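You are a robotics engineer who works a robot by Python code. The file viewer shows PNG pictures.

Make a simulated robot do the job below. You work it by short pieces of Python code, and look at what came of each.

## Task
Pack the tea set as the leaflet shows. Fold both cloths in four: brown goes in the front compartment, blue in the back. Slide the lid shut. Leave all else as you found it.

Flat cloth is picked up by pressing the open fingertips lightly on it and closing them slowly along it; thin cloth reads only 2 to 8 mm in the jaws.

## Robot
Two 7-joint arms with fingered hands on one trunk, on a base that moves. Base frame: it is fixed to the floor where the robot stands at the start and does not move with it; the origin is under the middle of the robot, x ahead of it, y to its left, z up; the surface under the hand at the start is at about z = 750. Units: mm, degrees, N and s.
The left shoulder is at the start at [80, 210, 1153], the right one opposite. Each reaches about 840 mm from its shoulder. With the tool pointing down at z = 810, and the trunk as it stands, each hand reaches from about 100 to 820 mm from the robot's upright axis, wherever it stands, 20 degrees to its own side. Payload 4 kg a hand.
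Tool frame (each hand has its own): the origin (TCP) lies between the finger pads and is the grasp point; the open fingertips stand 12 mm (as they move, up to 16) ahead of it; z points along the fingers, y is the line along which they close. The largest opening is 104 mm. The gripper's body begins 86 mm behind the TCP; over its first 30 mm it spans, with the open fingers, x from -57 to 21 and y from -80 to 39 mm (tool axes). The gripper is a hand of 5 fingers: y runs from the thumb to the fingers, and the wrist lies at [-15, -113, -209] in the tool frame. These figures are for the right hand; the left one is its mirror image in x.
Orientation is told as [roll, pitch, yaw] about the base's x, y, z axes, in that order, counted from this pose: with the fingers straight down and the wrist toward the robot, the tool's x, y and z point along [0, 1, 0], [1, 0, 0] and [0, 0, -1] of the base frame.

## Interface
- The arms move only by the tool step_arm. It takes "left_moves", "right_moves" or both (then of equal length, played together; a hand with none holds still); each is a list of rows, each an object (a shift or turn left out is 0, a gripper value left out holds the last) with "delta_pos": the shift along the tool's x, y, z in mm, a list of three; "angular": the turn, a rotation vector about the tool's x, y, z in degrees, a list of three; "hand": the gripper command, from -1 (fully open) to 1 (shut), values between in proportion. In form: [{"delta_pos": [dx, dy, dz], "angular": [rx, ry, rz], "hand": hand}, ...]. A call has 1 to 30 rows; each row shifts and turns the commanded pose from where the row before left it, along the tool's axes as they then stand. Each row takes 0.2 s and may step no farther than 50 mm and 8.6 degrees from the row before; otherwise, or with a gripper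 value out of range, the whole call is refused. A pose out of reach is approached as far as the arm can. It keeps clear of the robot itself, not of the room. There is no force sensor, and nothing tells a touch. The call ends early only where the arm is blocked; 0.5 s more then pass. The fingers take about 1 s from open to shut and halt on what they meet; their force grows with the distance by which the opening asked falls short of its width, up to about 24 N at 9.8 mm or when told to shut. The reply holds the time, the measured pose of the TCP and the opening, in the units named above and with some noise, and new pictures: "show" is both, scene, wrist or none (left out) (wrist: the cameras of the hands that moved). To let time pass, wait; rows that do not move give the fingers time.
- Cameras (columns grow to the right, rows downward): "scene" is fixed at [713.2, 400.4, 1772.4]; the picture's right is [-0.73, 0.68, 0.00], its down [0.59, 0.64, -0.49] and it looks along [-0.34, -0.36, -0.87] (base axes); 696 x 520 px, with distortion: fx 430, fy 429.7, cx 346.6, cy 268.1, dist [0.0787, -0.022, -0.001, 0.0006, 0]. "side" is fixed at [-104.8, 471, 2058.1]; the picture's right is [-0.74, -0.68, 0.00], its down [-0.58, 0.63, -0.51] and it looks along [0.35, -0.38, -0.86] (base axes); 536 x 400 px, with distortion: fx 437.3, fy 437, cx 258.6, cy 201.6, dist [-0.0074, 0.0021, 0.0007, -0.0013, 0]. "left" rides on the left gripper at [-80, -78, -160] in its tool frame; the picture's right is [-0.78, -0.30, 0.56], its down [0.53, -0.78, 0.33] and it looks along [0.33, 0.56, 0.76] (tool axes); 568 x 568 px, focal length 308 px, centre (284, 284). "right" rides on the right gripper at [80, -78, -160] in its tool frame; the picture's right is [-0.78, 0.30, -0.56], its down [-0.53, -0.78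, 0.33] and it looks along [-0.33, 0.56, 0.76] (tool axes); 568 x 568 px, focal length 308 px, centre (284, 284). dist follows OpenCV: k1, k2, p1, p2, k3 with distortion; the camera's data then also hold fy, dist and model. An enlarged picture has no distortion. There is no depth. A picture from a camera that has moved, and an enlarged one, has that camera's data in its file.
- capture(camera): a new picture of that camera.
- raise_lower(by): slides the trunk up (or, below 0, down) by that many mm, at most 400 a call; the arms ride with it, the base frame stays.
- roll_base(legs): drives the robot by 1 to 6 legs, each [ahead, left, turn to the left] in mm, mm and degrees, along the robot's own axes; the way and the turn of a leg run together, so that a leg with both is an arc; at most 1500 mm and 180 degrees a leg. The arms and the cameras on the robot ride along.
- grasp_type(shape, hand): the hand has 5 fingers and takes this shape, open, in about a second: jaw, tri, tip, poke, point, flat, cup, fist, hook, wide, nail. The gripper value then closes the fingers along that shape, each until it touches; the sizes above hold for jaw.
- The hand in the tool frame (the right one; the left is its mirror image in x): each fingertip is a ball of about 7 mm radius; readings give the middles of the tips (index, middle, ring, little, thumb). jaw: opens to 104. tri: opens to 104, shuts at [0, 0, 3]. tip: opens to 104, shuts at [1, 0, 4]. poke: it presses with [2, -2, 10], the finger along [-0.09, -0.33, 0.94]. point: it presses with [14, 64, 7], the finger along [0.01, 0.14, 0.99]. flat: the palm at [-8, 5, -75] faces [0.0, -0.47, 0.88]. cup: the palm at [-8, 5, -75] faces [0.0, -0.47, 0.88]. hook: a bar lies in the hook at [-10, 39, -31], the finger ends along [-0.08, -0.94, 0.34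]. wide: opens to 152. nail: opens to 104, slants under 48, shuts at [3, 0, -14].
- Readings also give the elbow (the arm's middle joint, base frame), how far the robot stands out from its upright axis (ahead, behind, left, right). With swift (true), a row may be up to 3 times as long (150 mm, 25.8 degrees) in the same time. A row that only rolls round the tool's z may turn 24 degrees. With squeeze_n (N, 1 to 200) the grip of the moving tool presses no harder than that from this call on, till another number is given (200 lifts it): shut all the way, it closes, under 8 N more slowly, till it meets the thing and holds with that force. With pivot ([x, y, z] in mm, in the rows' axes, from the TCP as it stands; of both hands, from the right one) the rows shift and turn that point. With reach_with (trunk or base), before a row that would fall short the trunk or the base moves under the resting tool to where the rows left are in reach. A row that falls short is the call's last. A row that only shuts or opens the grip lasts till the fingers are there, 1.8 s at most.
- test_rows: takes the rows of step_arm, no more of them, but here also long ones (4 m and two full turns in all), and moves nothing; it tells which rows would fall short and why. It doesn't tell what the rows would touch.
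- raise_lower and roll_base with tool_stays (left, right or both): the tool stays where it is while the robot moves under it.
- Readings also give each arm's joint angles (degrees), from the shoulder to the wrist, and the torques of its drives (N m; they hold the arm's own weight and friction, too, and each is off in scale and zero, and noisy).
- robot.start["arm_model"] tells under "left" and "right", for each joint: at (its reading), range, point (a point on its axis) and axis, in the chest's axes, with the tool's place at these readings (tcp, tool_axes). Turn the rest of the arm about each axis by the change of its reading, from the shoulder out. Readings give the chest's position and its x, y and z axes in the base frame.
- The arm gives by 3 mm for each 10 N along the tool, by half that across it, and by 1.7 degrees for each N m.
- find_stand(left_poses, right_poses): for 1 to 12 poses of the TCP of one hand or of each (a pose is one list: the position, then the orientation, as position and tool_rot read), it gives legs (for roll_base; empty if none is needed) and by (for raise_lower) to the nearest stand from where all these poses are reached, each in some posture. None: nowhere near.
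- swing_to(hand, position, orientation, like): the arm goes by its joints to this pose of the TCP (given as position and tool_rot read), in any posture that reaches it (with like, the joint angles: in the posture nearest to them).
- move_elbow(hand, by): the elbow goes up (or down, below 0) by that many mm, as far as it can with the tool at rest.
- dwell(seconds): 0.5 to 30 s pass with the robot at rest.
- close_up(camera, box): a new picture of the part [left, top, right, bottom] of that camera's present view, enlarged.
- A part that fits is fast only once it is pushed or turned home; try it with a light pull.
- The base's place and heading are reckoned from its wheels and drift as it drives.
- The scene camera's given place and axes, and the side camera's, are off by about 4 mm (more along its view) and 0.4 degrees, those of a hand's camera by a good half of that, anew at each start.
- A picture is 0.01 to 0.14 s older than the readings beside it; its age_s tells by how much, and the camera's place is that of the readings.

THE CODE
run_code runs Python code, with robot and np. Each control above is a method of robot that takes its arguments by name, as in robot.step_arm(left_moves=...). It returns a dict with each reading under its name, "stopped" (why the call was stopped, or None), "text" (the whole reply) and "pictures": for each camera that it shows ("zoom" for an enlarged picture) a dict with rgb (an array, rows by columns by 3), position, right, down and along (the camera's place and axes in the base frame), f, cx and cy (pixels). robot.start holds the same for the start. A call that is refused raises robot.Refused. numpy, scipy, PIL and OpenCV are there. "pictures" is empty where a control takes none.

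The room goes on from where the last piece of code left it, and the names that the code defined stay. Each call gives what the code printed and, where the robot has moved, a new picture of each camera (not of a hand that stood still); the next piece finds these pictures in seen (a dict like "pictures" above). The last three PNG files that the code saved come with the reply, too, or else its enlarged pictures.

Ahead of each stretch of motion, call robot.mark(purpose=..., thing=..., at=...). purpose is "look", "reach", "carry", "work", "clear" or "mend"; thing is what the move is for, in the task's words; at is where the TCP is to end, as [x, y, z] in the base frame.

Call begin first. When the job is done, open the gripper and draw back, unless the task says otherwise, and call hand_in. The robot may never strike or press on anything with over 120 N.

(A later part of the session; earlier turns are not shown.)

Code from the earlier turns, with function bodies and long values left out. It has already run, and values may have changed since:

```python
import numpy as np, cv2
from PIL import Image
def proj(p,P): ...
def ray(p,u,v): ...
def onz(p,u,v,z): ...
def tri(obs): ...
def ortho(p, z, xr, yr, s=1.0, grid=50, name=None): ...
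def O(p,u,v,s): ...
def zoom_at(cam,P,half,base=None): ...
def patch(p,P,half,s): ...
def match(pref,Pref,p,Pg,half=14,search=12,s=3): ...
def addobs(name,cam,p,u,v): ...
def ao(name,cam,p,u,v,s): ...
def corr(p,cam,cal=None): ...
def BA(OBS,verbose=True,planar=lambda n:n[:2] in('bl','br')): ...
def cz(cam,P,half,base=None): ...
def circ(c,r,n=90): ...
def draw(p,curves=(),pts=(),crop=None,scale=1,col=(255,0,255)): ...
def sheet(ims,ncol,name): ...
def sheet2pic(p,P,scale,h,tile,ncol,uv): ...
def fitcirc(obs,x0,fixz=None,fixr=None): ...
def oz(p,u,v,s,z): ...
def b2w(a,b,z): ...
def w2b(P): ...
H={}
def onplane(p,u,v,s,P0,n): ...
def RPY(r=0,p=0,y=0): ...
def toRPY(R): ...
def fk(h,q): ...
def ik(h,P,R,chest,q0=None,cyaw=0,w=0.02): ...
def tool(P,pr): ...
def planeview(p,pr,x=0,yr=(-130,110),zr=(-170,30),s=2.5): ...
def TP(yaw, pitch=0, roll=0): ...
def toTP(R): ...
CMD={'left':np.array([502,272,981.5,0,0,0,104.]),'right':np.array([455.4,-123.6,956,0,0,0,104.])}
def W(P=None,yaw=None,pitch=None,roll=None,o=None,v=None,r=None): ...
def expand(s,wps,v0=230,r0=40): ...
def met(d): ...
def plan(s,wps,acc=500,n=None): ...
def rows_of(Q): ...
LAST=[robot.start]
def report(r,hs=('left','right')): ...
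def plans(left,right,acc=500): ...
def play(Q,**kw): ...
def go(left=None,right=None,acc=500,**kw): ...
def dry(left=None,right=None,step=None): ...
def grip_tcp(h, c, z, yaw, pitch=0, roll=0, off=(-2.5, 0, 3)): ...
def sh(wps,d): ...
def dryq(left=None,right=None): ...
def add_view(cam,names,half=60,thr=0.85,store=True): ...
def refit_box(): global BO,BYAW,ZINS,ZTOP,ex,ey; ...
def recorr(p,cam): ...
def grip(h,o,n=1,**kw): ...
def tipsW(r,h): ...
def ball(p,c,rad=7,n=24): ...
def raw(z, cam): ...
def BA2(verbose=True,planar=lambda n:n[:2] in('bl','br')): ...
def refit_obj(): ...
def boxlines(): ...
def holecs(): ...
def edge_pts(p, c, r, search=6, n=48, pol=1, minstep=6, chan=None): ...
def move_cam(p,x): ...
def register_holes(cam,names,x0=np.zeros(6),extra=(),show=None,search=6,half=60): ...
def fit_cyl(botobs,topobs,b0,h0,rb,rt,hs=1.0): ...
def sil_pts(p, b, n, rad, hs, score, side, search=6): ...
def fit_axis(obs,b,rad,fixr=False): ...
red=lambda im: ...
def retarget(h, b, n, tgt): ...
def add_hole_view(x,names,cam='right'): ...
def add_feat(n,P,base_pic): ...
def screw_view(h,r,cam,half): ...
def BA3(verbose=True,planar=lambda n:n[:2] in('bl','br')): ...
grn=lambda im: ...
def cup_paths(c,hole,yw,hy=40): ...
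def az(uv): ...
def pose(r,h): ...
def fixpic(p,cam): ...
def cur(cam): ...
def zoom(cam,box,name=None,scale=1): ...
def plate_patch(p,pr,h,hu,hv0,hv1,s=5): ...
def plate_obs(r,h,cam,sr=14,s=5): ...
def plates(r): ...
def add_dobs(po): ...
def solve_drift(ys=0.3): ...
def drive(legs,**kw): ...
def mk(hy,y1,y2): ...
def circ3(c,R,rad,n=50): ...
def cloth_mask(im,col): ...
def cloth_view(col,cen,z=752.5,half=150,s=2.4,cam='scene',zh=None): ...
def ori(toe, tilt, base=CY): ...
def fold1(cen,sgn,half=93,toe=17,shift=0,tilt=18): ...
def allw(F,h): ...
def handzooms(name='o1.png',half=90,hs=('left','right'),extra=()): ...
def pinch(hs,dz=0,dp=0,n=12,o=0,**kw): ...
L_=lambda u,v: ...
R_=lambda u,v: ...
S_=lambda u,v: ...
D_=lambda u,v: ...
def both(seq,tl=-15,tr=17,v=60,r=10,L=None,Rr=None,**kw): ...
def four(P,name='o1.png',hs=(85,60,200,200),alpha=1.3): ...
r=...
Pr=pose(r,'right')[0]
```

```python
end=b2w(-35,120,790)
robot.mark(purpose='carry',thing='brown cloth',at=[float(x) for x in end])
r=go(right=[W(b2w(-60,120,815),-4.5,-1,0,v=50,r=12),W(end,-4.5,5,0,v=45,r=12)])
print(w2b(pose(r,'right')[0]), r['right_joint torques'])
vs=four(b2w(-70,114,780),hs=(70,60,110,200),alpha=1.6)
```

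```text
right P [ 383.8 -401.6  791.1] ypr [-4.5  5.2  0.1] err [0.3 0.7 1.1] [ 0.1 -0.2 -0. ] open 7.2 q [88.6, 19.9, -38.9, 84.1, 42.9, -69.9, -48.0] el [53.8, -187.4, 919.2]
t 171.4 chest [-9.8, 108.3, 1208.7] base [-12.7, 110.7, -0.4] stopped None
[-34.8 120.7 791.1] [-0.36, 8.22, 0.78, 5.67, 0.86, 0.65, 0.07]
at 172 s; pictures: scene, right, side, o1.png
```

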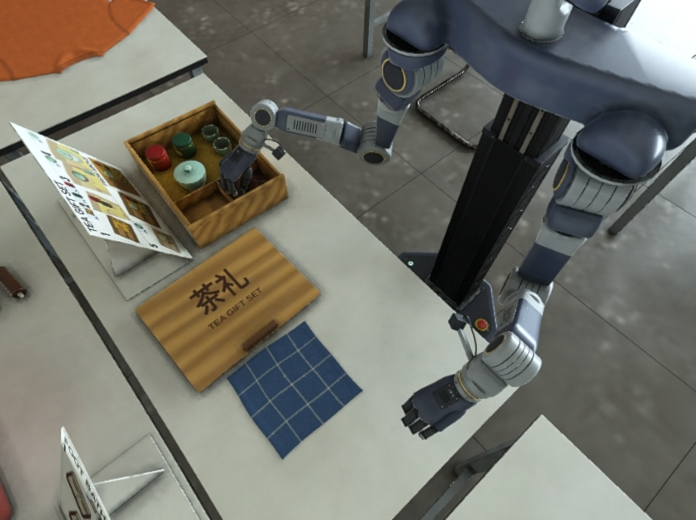

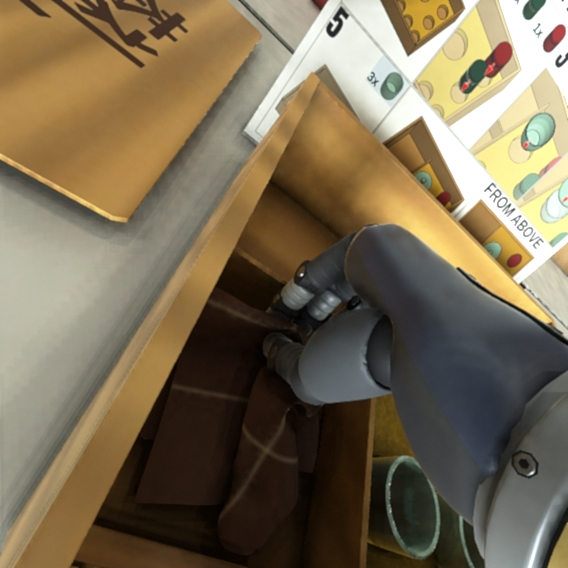

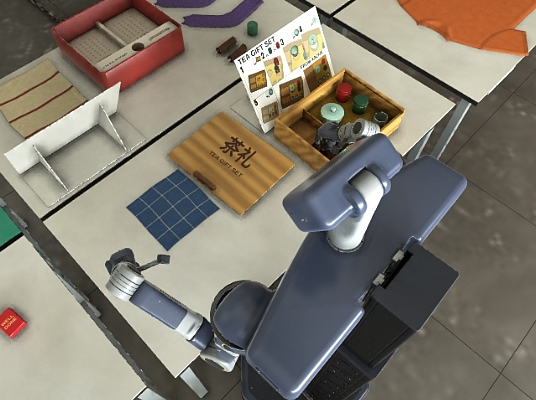

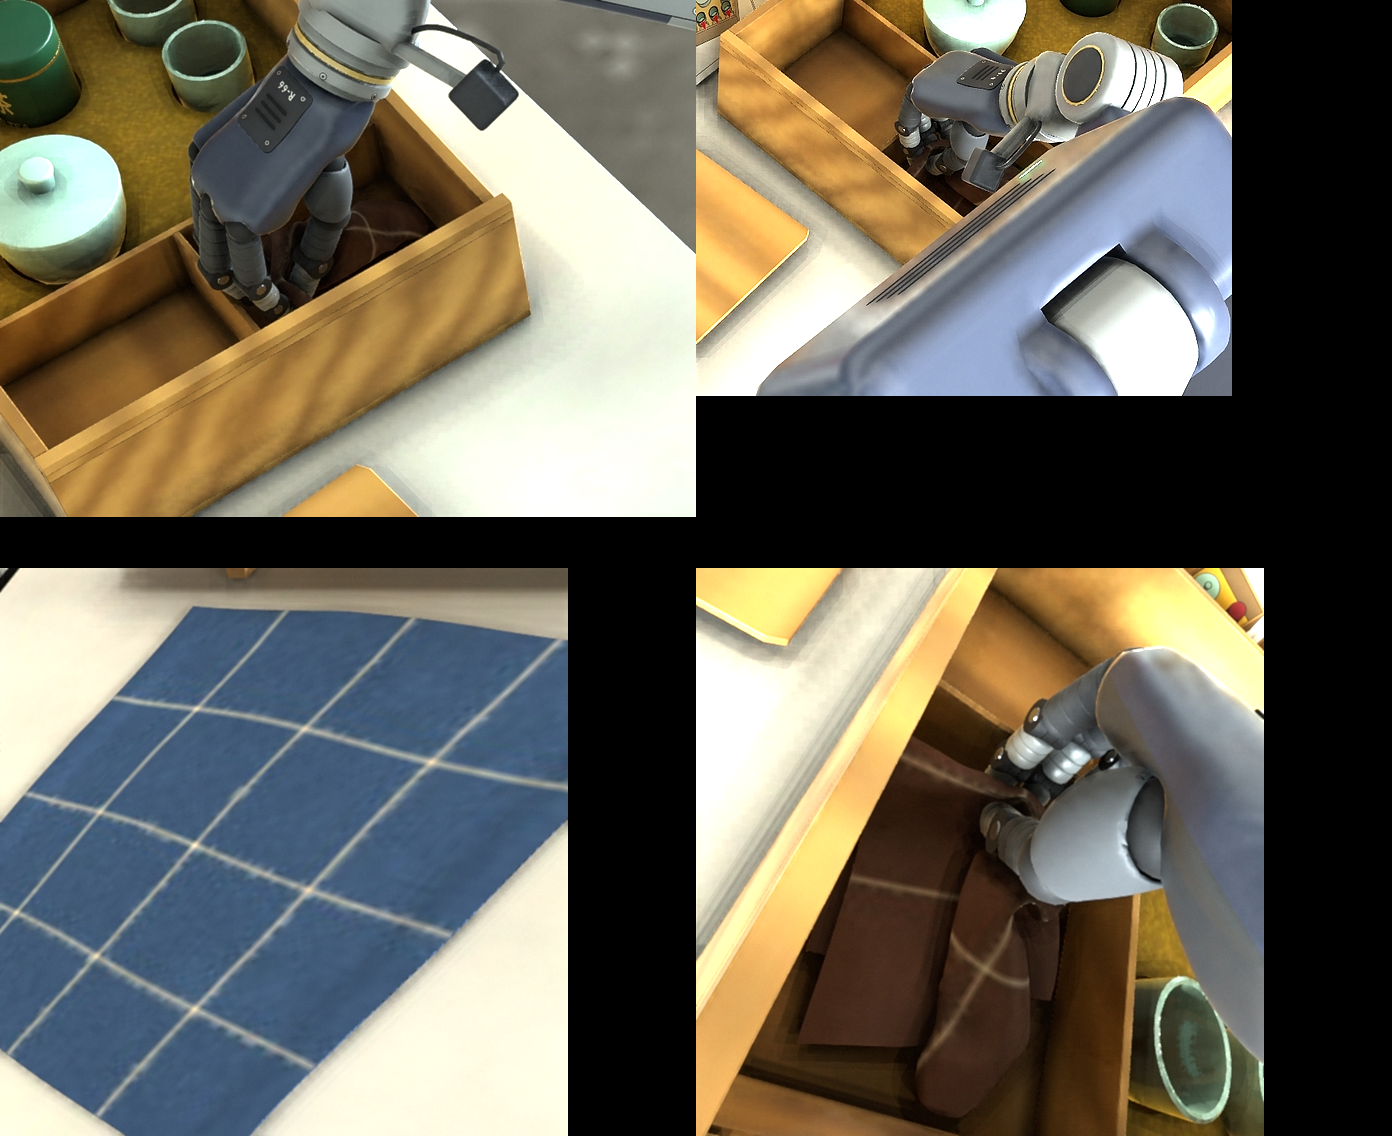

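```python
v=cz('right',b2w(-80,105,765),150)
im=cv2.convertScaleAbs(v['rgb'],alpha=3.0)
cv2.imwrite('o2.png',cv2.cvtColor(cv2.resize(im,None,fx=1.7,fy=1.7,interpolation=cv2.INTER_CUBIC),cv2.COLOR_RGB2BGR))
```

```text
at 172 s; pictures: o2.png
```

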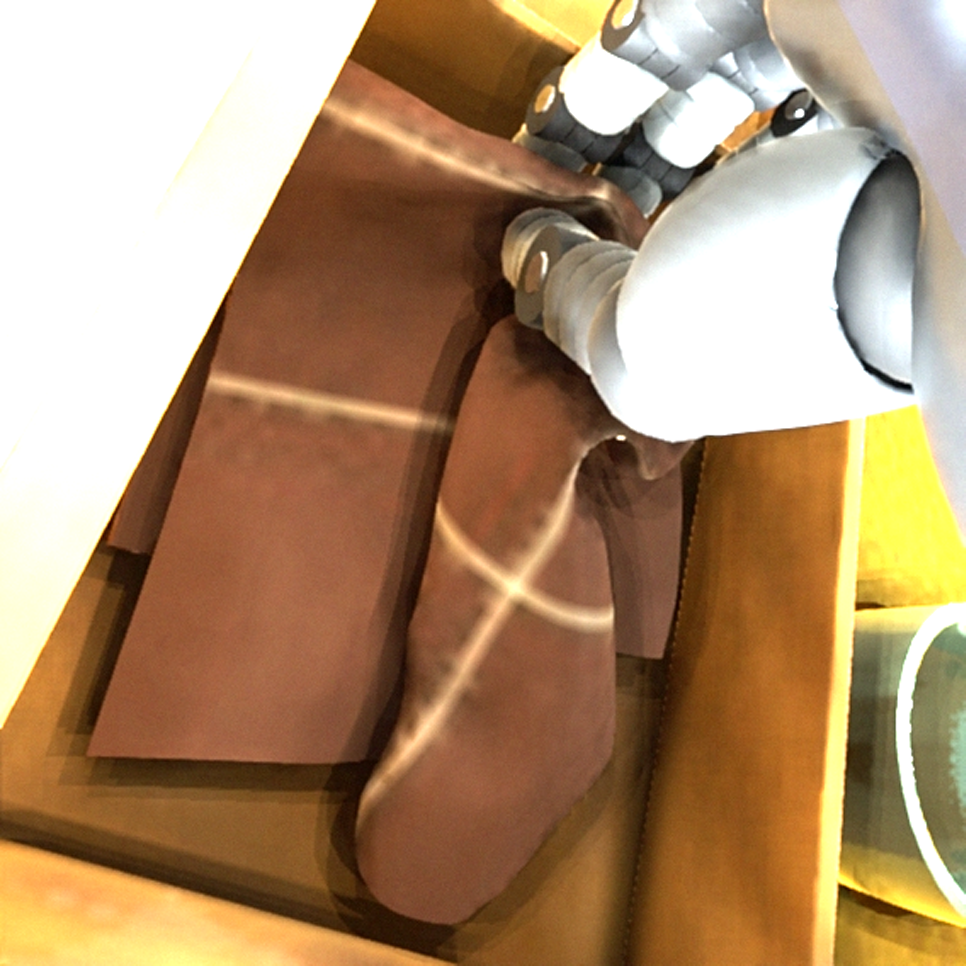

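```python
for n,(u,w),z in [('low L',(108,545),759),('low R',(663,657),759),('top L',(90,755),762),('top mid',(365,762),762),('lobe',(430,920),770),('lobe2',(610,760),765),('fold L',(345,60),785),('line',(212,380),768)]:
    print(n,np.round(w2b(onz(v,(u/1.7,w/1.7),z)),1))
```

```text
Traceback (most recent call last):
  File "code94", line 2, in <module>
    print(n,np.round(w2b(onz(v,(u/1.7,w/1.7),z)),1))
                         ~~~^^^^^^^^^^^^^^^^^^^
TypeError: onz() missing 1 required positional argument: 'z'
at 172 s; pictures: none, as the robot has not moved
```

```python
for n,(u,w),z in [('low L',(108,545),759),('low R',(663,657),759),('top L',(90,755),762),('top mid',(365,762),762),('lobe',(430,920),770),('lobe2',(610,760),765),('fold L',(345,60),785),('line',(212,380),768)]:
    print(n,np.round(w2b(onz(v,u/1.7,w/1.7,z)),1))
```

```text
low L [-102.6  162.2  759. ]
low R [-85.4  49.7 759. ]
top L [-127.4  151.5  762. ]
top mid [-117.9  109.4  762. ]
lobe [-133.8   94.9  770. ]
lobe2 [-105.9   63.   765. ]
fold L [-19.7 168.8 785. ]
line [-76.5 160.9 768. ]
at 172 s; pictures: none, as the robot has not moved
```

```python
print(LAST[0]['right_fingertips'])
end=b2w(-48,120,850)
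robot.mark(purpose='clear',thing='brown cloth',at=[float(x) for x in end])
r=go(right=[W(b2w(-37,120,797),-4.5,6,0,o=20,v=10),W(end,-4.5,3,0,o=26,v=70)])
v=cz('right',b2w(-70,112,765),140); v2=cz('scene',b2w(-70,112,765),45)
sheet([cv2.convertScaleAbs(cv2.resize(v['rgb'],None,fx=1.6,fy=1.6,interpolation=cv2.INTER_CUBIC),alpha=2.6),cv2.convertScaleAbs(v2['rgb'],alpha=2)],2,'o1.png')
```

```text
[[6.0, 11.0, 4.1], [-11.1, 8.6, 2.1], [-27.0, 6.7, -0.6], [-42.4, 7.3, -12.1], [0.2, -2.0, 0.1]]
right P [ 371.3 -400.3  850. ] ypr [-4.3  3.1  0.5] err [0.7 0.9 0. ] [ 0.5 -0.1  0.2] open 24.7 q [89.8, 24.3, -39.4, 92.1, 43.0, -80.3, -40.4] el [53.6, -214.8, 928.8]
t 175.0 chest [-9.7, 108.2, 1209.0] base [-12.7, 110.7, -0.4] stopped None
at 175 s; pictures: scene, right, side, o1.png
```

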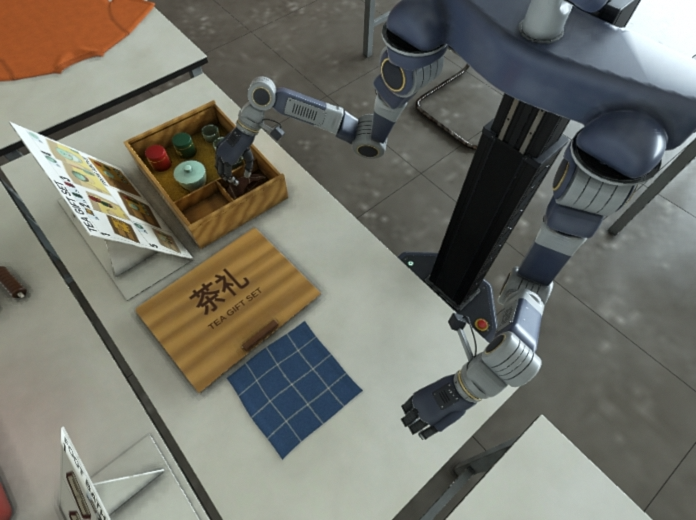

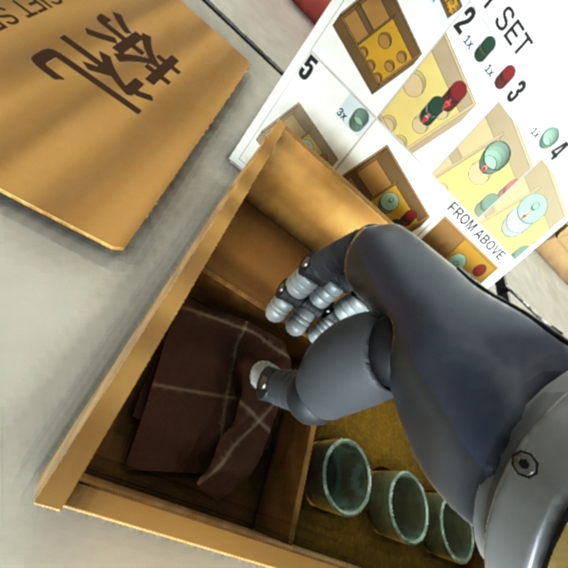

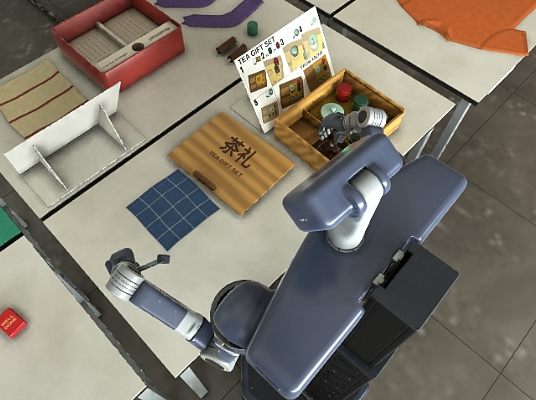

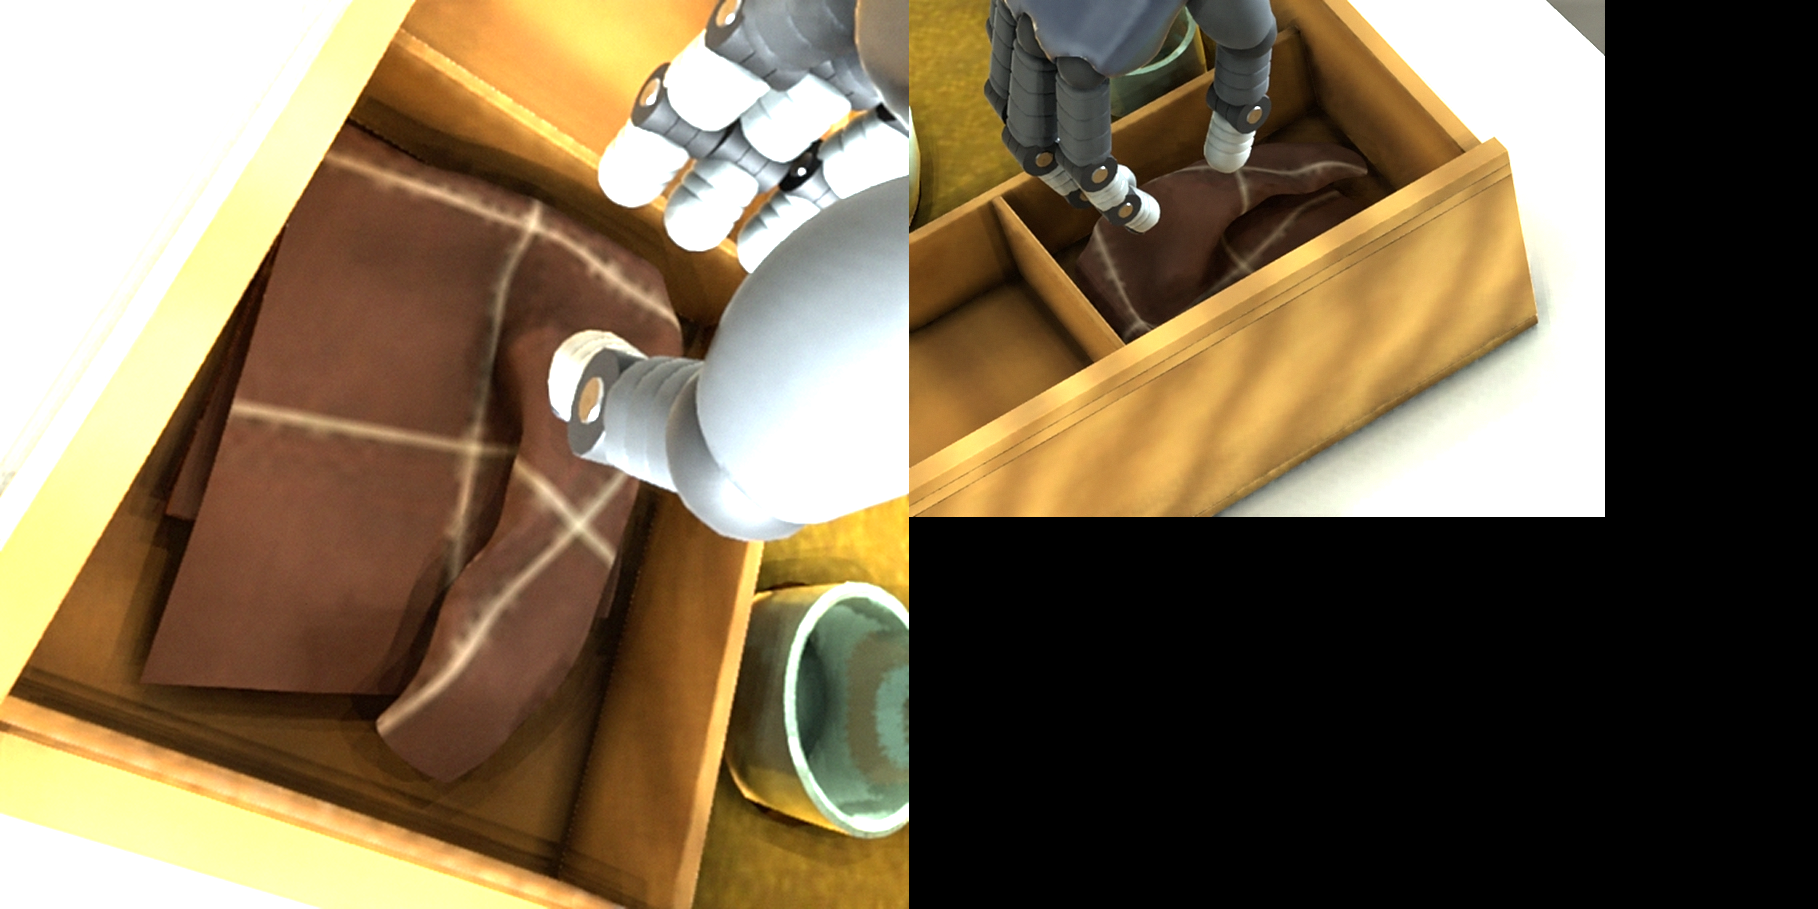

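```python
v2=cz('scene',b2w(-75,112,765),32); v3=cz('side',b2w(-75,112,765),30)
sheet([cv2.convertScaleAbs(cv2.resize(v2['rgb'],None,fx=1.4,fy=1.4,interpolation=cv2.INTER_CUBIC),alpha=3),cv2.convertScaleAbs(cv2.resize(v3['rgb'],None,fx=1.6,fy=1.6),alpha=2)],2,'o1.png')
print(v2['rgb'].shape,v3['rgb'].shape)
```

```text
(517, 696, 3) (396, 536, 3)
at 175 s; pictures: o1.png
```

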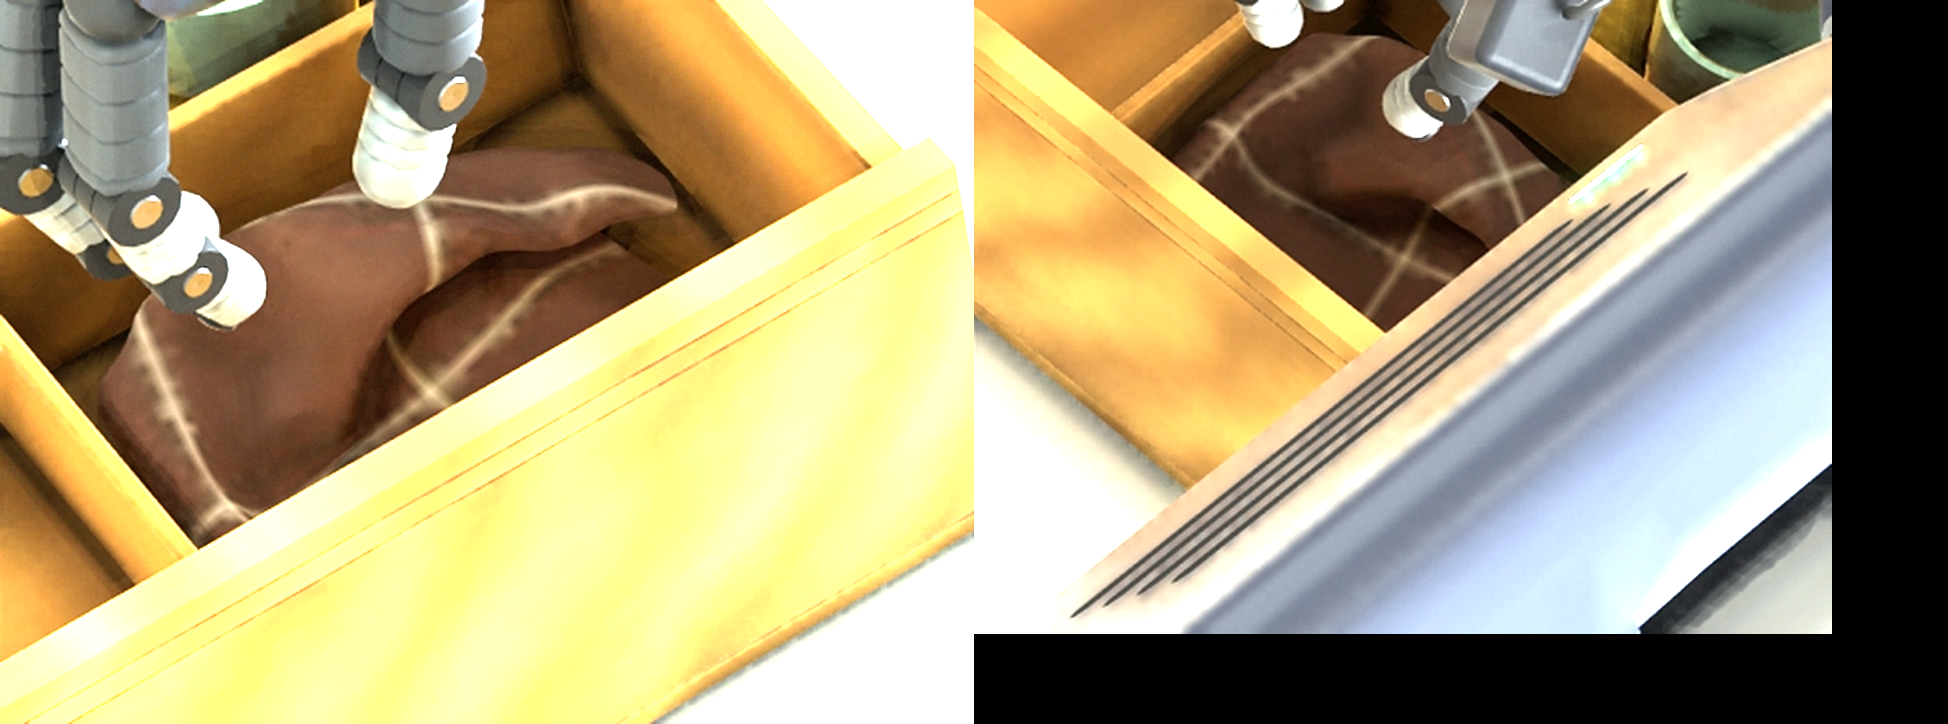

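```python
Rr_=lambda u,w:(v,u/1.6,w/1.6); Sc=lambda u,w:(v2,u/1.4,w/1.4); Sd=lambda u,w:(v3,(u-974)/1.6,w/1.6)
for n,obs in [('flat cross',[Rr_(473,443),Sc(432,392),Sd(1408,260)]),('fold cross',[Rr_(530,228),Sc(228,508),Sd(1232,133)]),('lobe cross',[Rr_(578,527),Sc(420,200),Sd(1510,172)]),('lobe tip',[Rr_(380,730),Sc(675,203)]),('lobe lip',[Rr_(518,457),Sc(432,288),Sd(1432,205)]),('corner',[Rr_(678,325),Sc(138,318),Sd(1375,37)])]:
    X,res=tri(obs); print(n,np.round(w2b(X),1),np.round(res,1))
for n,(u,w),z in [('low L',(166,516),759),('low R',(608,615),759),('top L',(142,683),763),('lobe low',(445,782),762),('fold L',(348,120),768),('fold m',(540,200),768)]:
    print(n,np.round(w2b(onz(*Rr_(u,w),z)),1))
```

```text
flat cross [-66.5 106.8 768.3] [1.4 0.6 0.9]
fold cross [-15.9 119.6 783.5] [0.4 0.5 0.2]
lobe cross [-80.6  90.8 801.8] [0.5 1.6 1.1]
lobe tip [-125.2  109.8  784.9] [0.4 0.4]
lobe lip [-71.9 107.9 796.8] [1.1 1.  0.5]
corner [-24.1  76.5 793.8] [1.  0.8 0.2]
low L [-102.6  160.7  759. ]
low R [-85.5  51.8 759. ]
top L [-130.3  150.1  763. ]
lobe low [-129.    81.8  762. ]
fold L [ -7.5 170.1 768. ]
fold m [  1.4 113.9 768. ]
at 175 s; pictures: none, as the robot has not moved
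```

```python
for k,h in H.items(): print(k,np.round(w2b(np.array(h[:3])),1),h[3])
TH=np.array([0,-60,2.])
def thumb_at(a,b,z,yaw=-4.5,pitch=24,roll=0): return b2w(a,b,z)-TP(yaw,pitch,roll)@TH
pts=dict(idx=[6,59,3],mid=[-11,59,4],ring=[-28,60,0],lit=[-43,57,-19],tb=[0,-68,-86],knk=[24,74,-40],palm=[-58,0,-86],cam=[80,-78,-160])
for abz in [(-90,128,790),(-90,60,774)]:
    P=thumb_at(*abz); print(abz,np.round(P,1),{k:np.round(w2b(P+TP(-4.5,24,0)@np.array(q))).tolist() for k,q in pts.items()})
wp=[W(thumb_at(-90,130,835),-4.5,24,0,o=104,v=60,r=25),W(thumb_at(-90,130,790),v=60),W(thumb_at(-90,95,790),v=50),W(thumb_at(-90,68,783),v=40),W(thumb_at(-90,61,774),v=30)]
print(dryq(right=wp))
```

```text
red [  89.7 -130.3  775.8] 28.698750664846337
green [   6.2 -130.4  775.8] 28.727281377027065
c3 [ -87.5 -142.3  775.8] 26.37267417113887
c2 [-87.8 -70.6 775.8] 26.414386236833174
bowl [ 47.9 -16.4 775.8] 37.39392534555576
c1 [-87.8   1.6 775.8] 26.566655960045843
(-90, 128, 790) [ 383.1 -394.3  816.2] {'idx': [19.0, 134.0, 837.0], 'mid': [20.0, 117.0, 837.0], 'ring': [19.0, 100.0, 841.0], 'lit': [8.0, 85.0, 857.0], 'tb': [-133.0, 128.0, 867.0], 'knk': [15.0, 152.0, 883.0], 'palm': [-71.0, 70.0, 895.0], 'cam': [-172.0, 208.0, 931.0]}
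(-90, 60, 774) [ 377.9 -462.1  800.2] {'idx': [19.0, 66.0, 821.0], 'mid': [20.0, 49.0, 821.0], 'ring': [19.0, 32.0, 825.0], 'lit': [8.0, 17.0, 841.0], 'tb': [-133.0, 60.0, 851.0], 'knk': [15.0, 84.0, 867.0], 'palm': [-71.0, 2.0, 879.0], 'cam': [-172.0, 140.0, 915.0]}
22 rows: every row is in reach
at 175 s; pictures: scene, side
```

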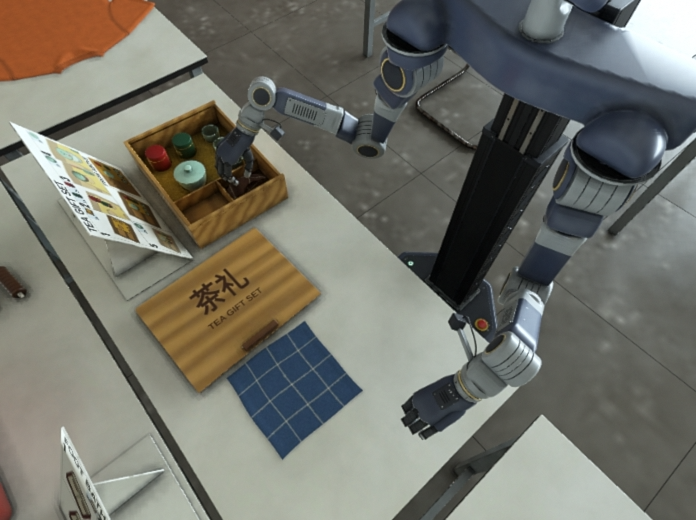

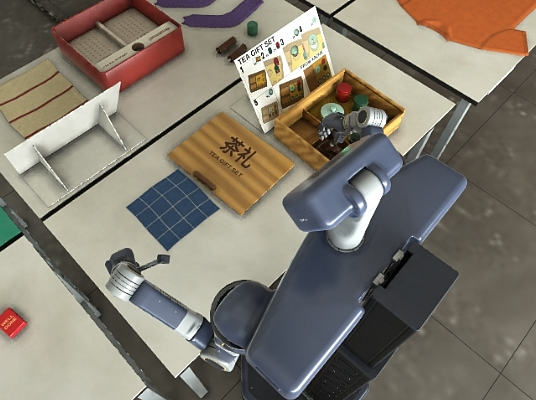

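```python
wp=[W(thumb_at(-88,130,828),-4.5,24,0,o=104,v=60,r=25),W(thumb_at(-88,129,790),v=60),W(thumb_at(-88,95,790),v=50),W(thumb_at(-88,70,784),v=40),W(thumb_at(-88,62,775),v=30)]
robot.mark(purpose='work',thing='brown cloth (smooth its curled edge flat)',at=[float(x) for x in wp[-1]['P']])
r=go(right=wp)
print(r['right_fingertips'], r['right_joint torques'],np.round([w2b(p) for p in tipsW(r,'right')],1))
def look_front(c=(-70,110,765),h=170):
    global v,v2,v3
    v=cz('right',b2w(*c),h); v2=cz('scene',b2w(*c),36); v3=cz('side',b2w(*c),30)
    a=cv2.convertScaleAbs(cv2.resize(v['rgb'],None,fx=1.6,fy=1.6,interpolation=cv2.INTER_CUBIC),alpha=2.6)
    b=np.zeros((a.shape[0]+10,696,3),np.uint8); b[:v2['rgb'].shape[0]]=cv2.convertScaleAbs(v2['rgb'],alpha=2.4); s=cv2.convertScaleAbs(v3['rgb'],alpha=2)[:b.shape[0]-520]; b[520:520+s.shape[0],:s.shape[1]]=s
    a=np.vstack([a,np.zeros((10,a.shape[1],3),np.uint8)]); Image.fromarray(np.hstack([a,b])).save('o1.png'); return a.shape[1]
X0=look_front(); print(X0)
Rr_=lambda u,w:(v,u/1.6,w/1.6); Sc=lambda u,w:(v2,u-X0,w); Sd=lambda u,w:(v3,u-X0,w-520)
```

```text
right P [ 381.2 -459.   800.3] ypr [-4.4 23.8  0.2] err [ 1.2  1.2 -0.9] [0.2 0.2 0.2] open 103.1 q [88.5, 21.0, -25.1, 71.9, 65.8, -65.3, -73.6] el [60.0, -191.2, 923.2]
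t 179.7 chest [-9.6, 108.2, 1208.7] base [-12.7, 110.7, -0.4] stopped None
[[5.3, 57.3, 3.0], [-12.3, 59.2, 4.3], [-28.2, 59.2, 0.1], [-42.0, 54.0, -16.6], [-0.3, -59.3, 1.9]] [0.29, 10.48, 0.98, 5.38, 1.17, 0.3, 0.05] [[ 20.7  68.6 820.7]
 [ 23.   51.  820.2]
 [ 21.3  35.1 824. ]
 [  9.9  21.2 837.1]
 [-86.4  62.9 774.6]]
909
at 180 s; pictures: scene, right, side, o1.png
```

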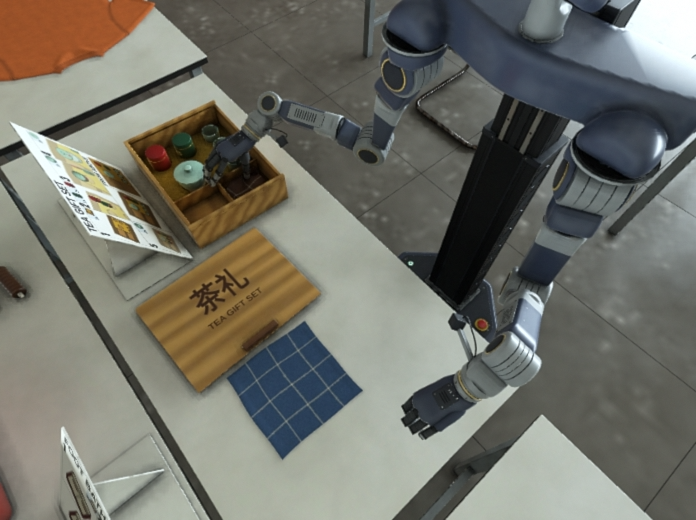

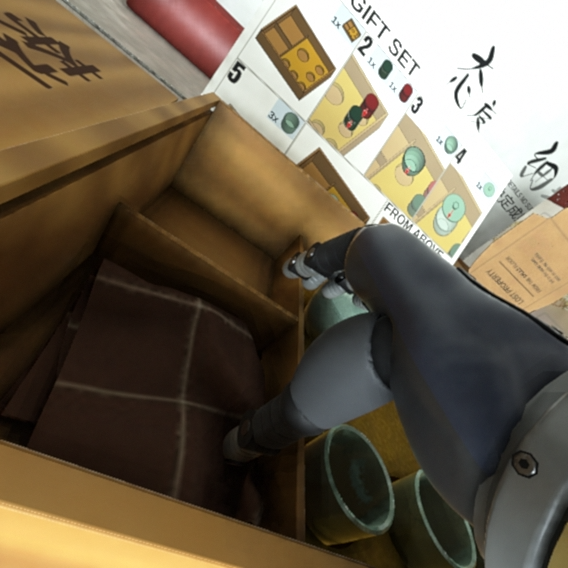

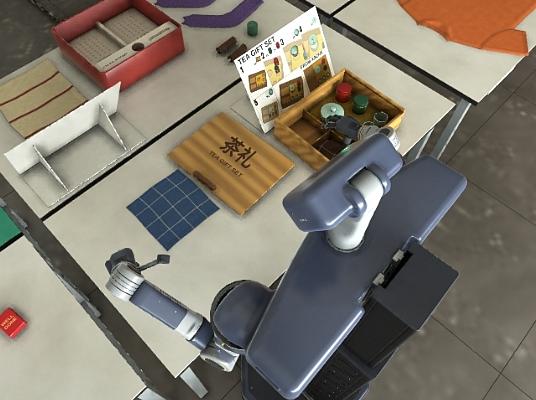

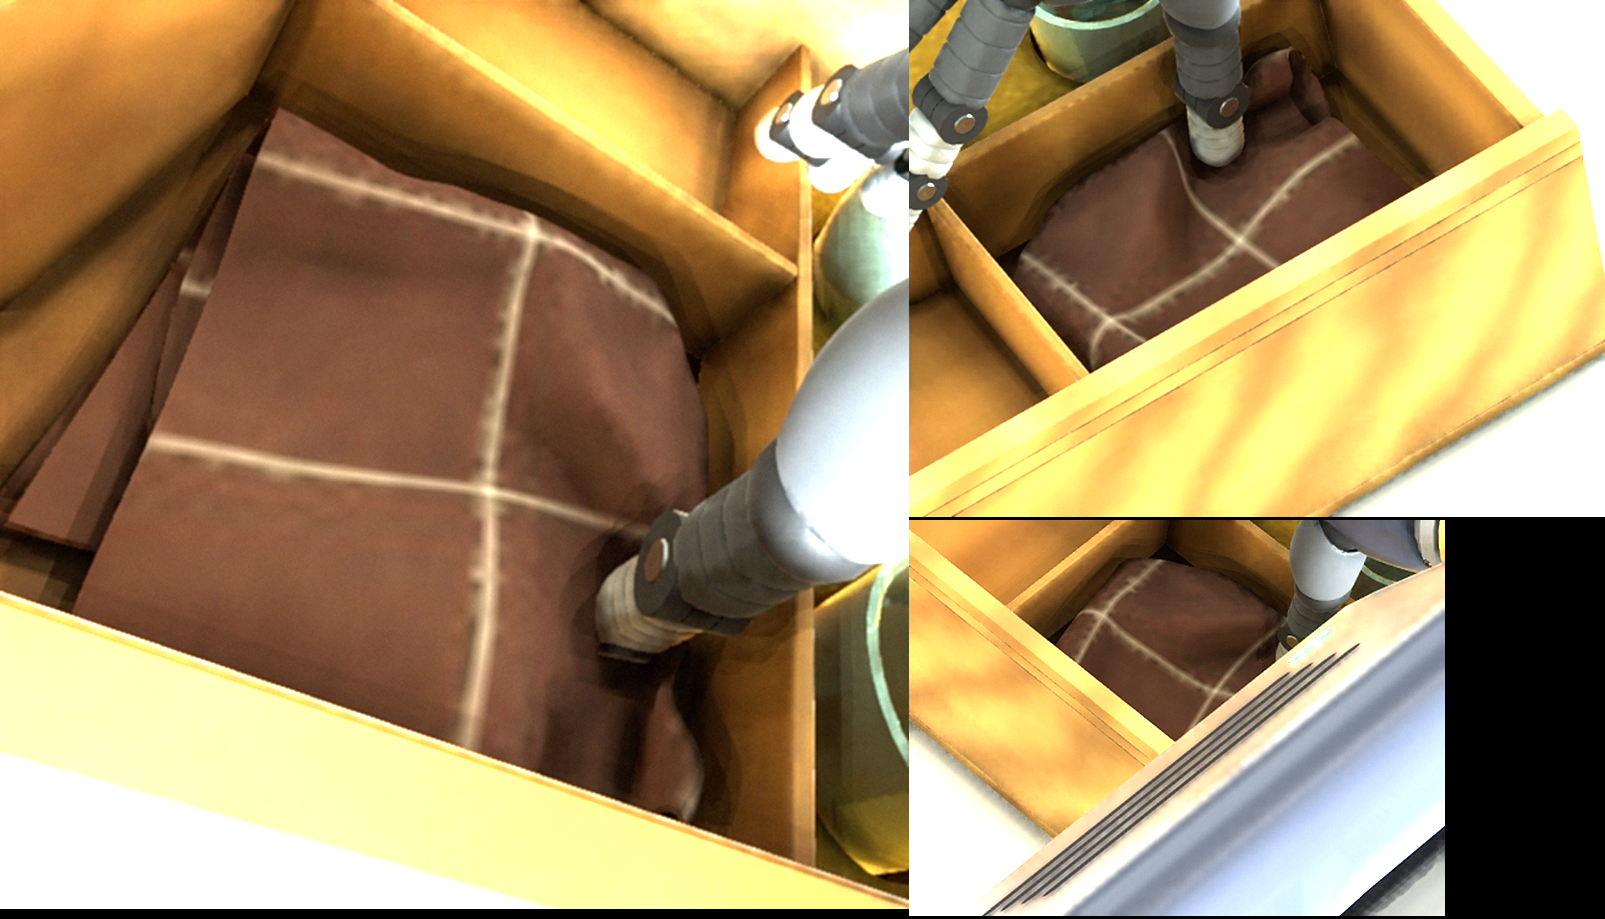

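```python
for n,obs in [('flat cross',[Rr_(488,491),Sc(1241,240),Sd(1214,692)]),('fold cross',[Rr_(534,232),Sc(1109,320),Sd(1103,617)]),('corner',[Rr_(675,322),Sc(1022,258),Sd(1160,562)]),('bunch',[Rr_(690,815),Sc(1287,52)])]:
    X,res=tri(obs); print(n,np.round(w2b(X),1),np.round(res,1))
for n,(u,w),z in [('low L',(5,523),759),('top edge',(80,612),765),('top line',(152,442),766),('fold L',(277,110),775),('2nd line',(182,287),764)]:
    print(n,np.round(w2b(onz(*Rr_(u,w),z)),1))
print('end line',w2b(onz(*Sc(1358,138),766)))
```

```text
flat cross [-73.4  97.2 768.7] [0.3 0.3 0.5]
fold cross [-21.4 112.3 784.4] [0.4 0.3 0.8]
corner [-14.9  68.1 776.7] [0.7 0.1 0.6]
bunch [-119.8   55.6  786.7] [0.7 0.7]
low L [-102.9  160.   759. ]
top edge [-112.4  144.6  765. ]
top line [-88.  150.6 766. ]
fold L [-18.4 171.1 775. ]
2nd line [-59.2 163.  764. ]
end line [-125.3   82.2  766. ]
at 180 s; pictures: none, as the robot has not moved
```

```python
vz=cz('right',b2w(-70,160,765),85)
Image.fromarray(cv2.convertScaleAbs(cv2.resize(vz['rgb'],None,fx=1.7,fy=1.7,interpolation=cv2.INTER_CUBIC),alpha=3.2)).save('o2.png')
```

```text
at 180 s; pictures: o2.png
```

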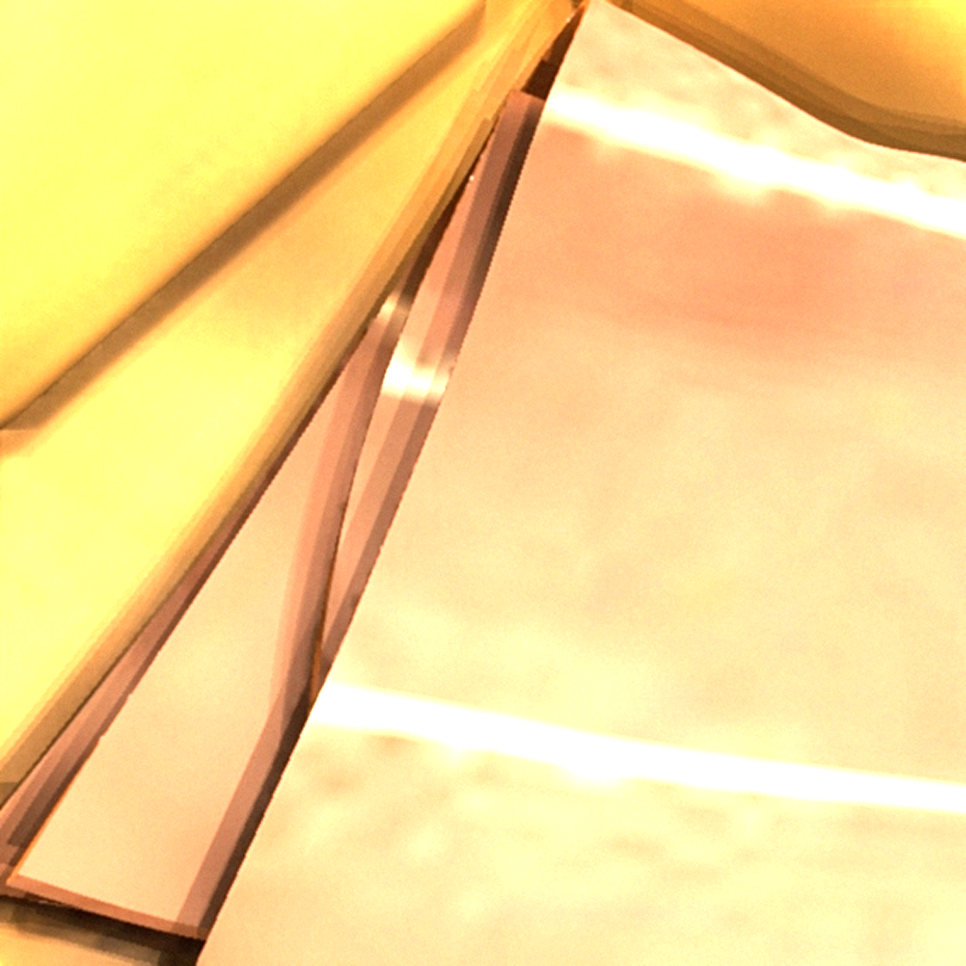

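```python
wp=[W(thumb_at(-85,68,795),v=60),W(thumb_at(-72,128,795),v=90),W(thumb_at(-72,130,778),v=40)]
robot.mark(purpose='mend',thing='brown cloth (draw its top layer into line)',at=[float(x) for x in thumb_at(-58,137,767)])
r=go(right=wp); tq0=np.array(r['right_joint torques'])
r=go(right=[W(thumb_at(-72,130,767),v=25)])
print(r['right_fingertips'][4], np.array(r['right_joint torques'])-tq0,np.round(w2b(tipsW(r,'right')[4]),1))
X0=look_front()
```

```text
right P [ 403.6 -393.1  803.6] ypr [-4.4 23.8  0.1] err [ 2.4  0.6 -0.6] [0.1 0.2 0.1] open 103.1 q [86.0, 10.7, -26.4, 84.2, 59.1, -62.7, -67.9] el [60.7, -140.5, 910.4]
t 182.2 chest [-9.6, 108.4, 1208.7] base [-12.7, 110.7, -0.4] stopped None
right P [ 403.4 -394.1  792.2] ypr [-4.4 23.8  0.2] err [ 2.2 -0.4 -1. ] [0.2 0.2 0.2] open 103.1 q [85.8, 10.5, -26.2, 82.4, 59.8, -61.6, -69.8] el [60.7, -140.4, 907.7]
t 183.3 chest [-9.6, 108.5, 1208.7] base [-12.7, 110.7, -0.4] stopped None
[-0.3, -59.3, 1.9] [-0.   0.  -0.2 -0.1 -0.1  0.1 -0. ] [-69.3 129.4 766.5]
at 183 s; pictures: scene, right, side, o1.png
```

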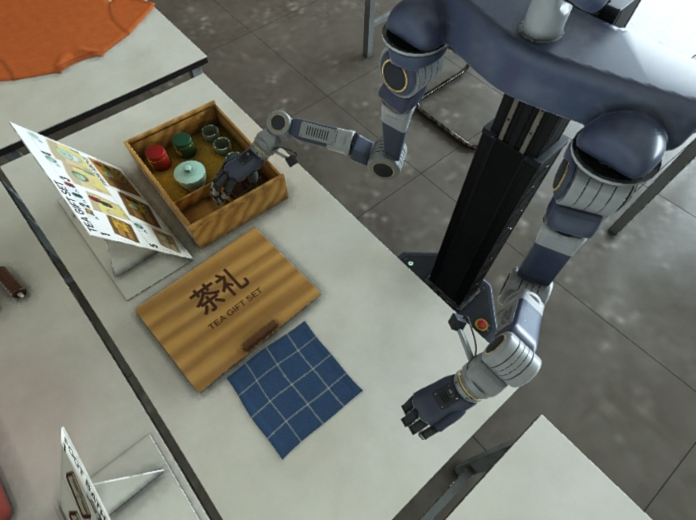

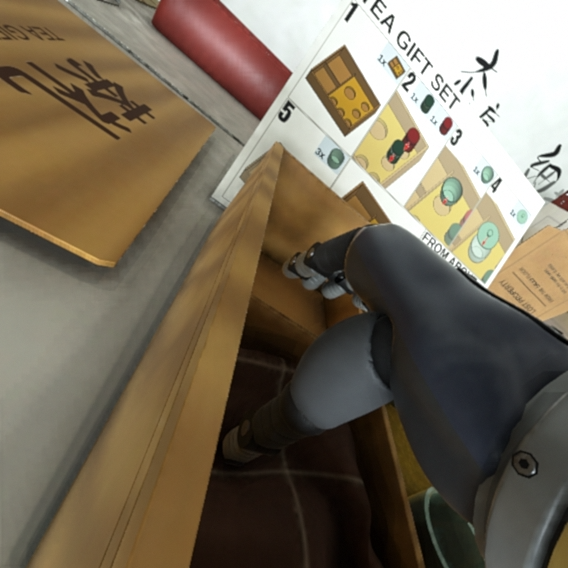

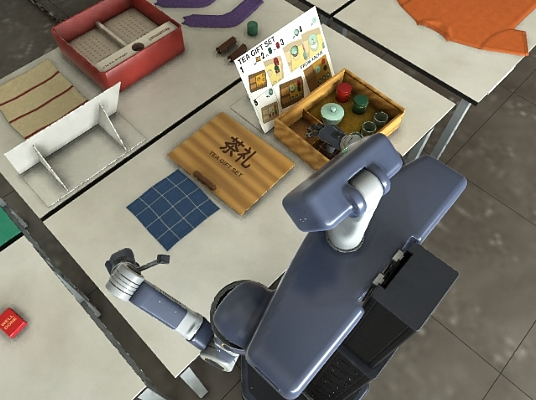

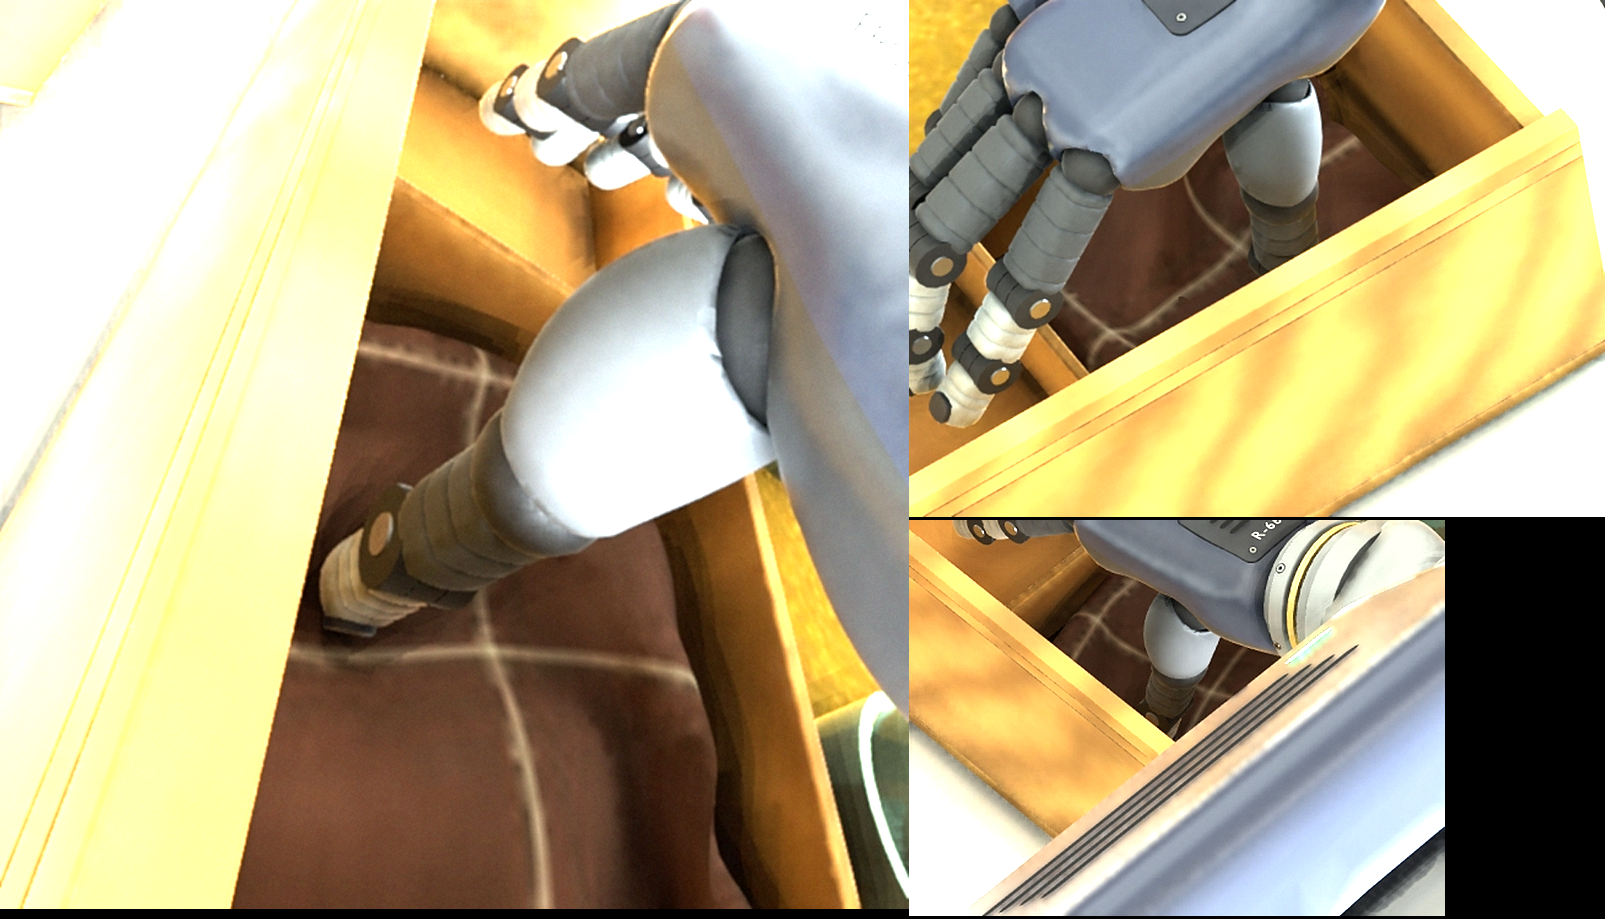

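```python
robot.mark(purpose='mend',thing='brown cloth (draw its top layer into line)',at=[float(x) for x in thumb_at(-47,144,767)])
r=go(right=[W(thumb_at(-47,144,767),v=20)])
print(r['right_fingertips'][4], np.array(r['right_joint torques'])-tq0,np.round(w2b(tipsW(r,'right')[4]),1))
X0=look_front()
```

```text
right P [ 431.1 -381.1  791.4] ypr [-4.3 23.7  0.2] err [ 3.8  0.6 -1.8] [0.2 0.3 0.3] open 99.3 q [81.8, 10.9, -27.9, 82.1, 58.1, -57.1, -66.0] el [64.3, -139.8, 910.6]
t 185.3 chest [-9.5, 108.4, 1208.7] base [-12.7, 110.7, -0.4] stopped None
[0.4, -59.0, 1.4] [ 0.3 -0.1 -0.   0.2 -0.1  0.1 -0.1] [-42.7 145.1 766.4]
at 185 s; pictures: scene, right, side, o1.png
```

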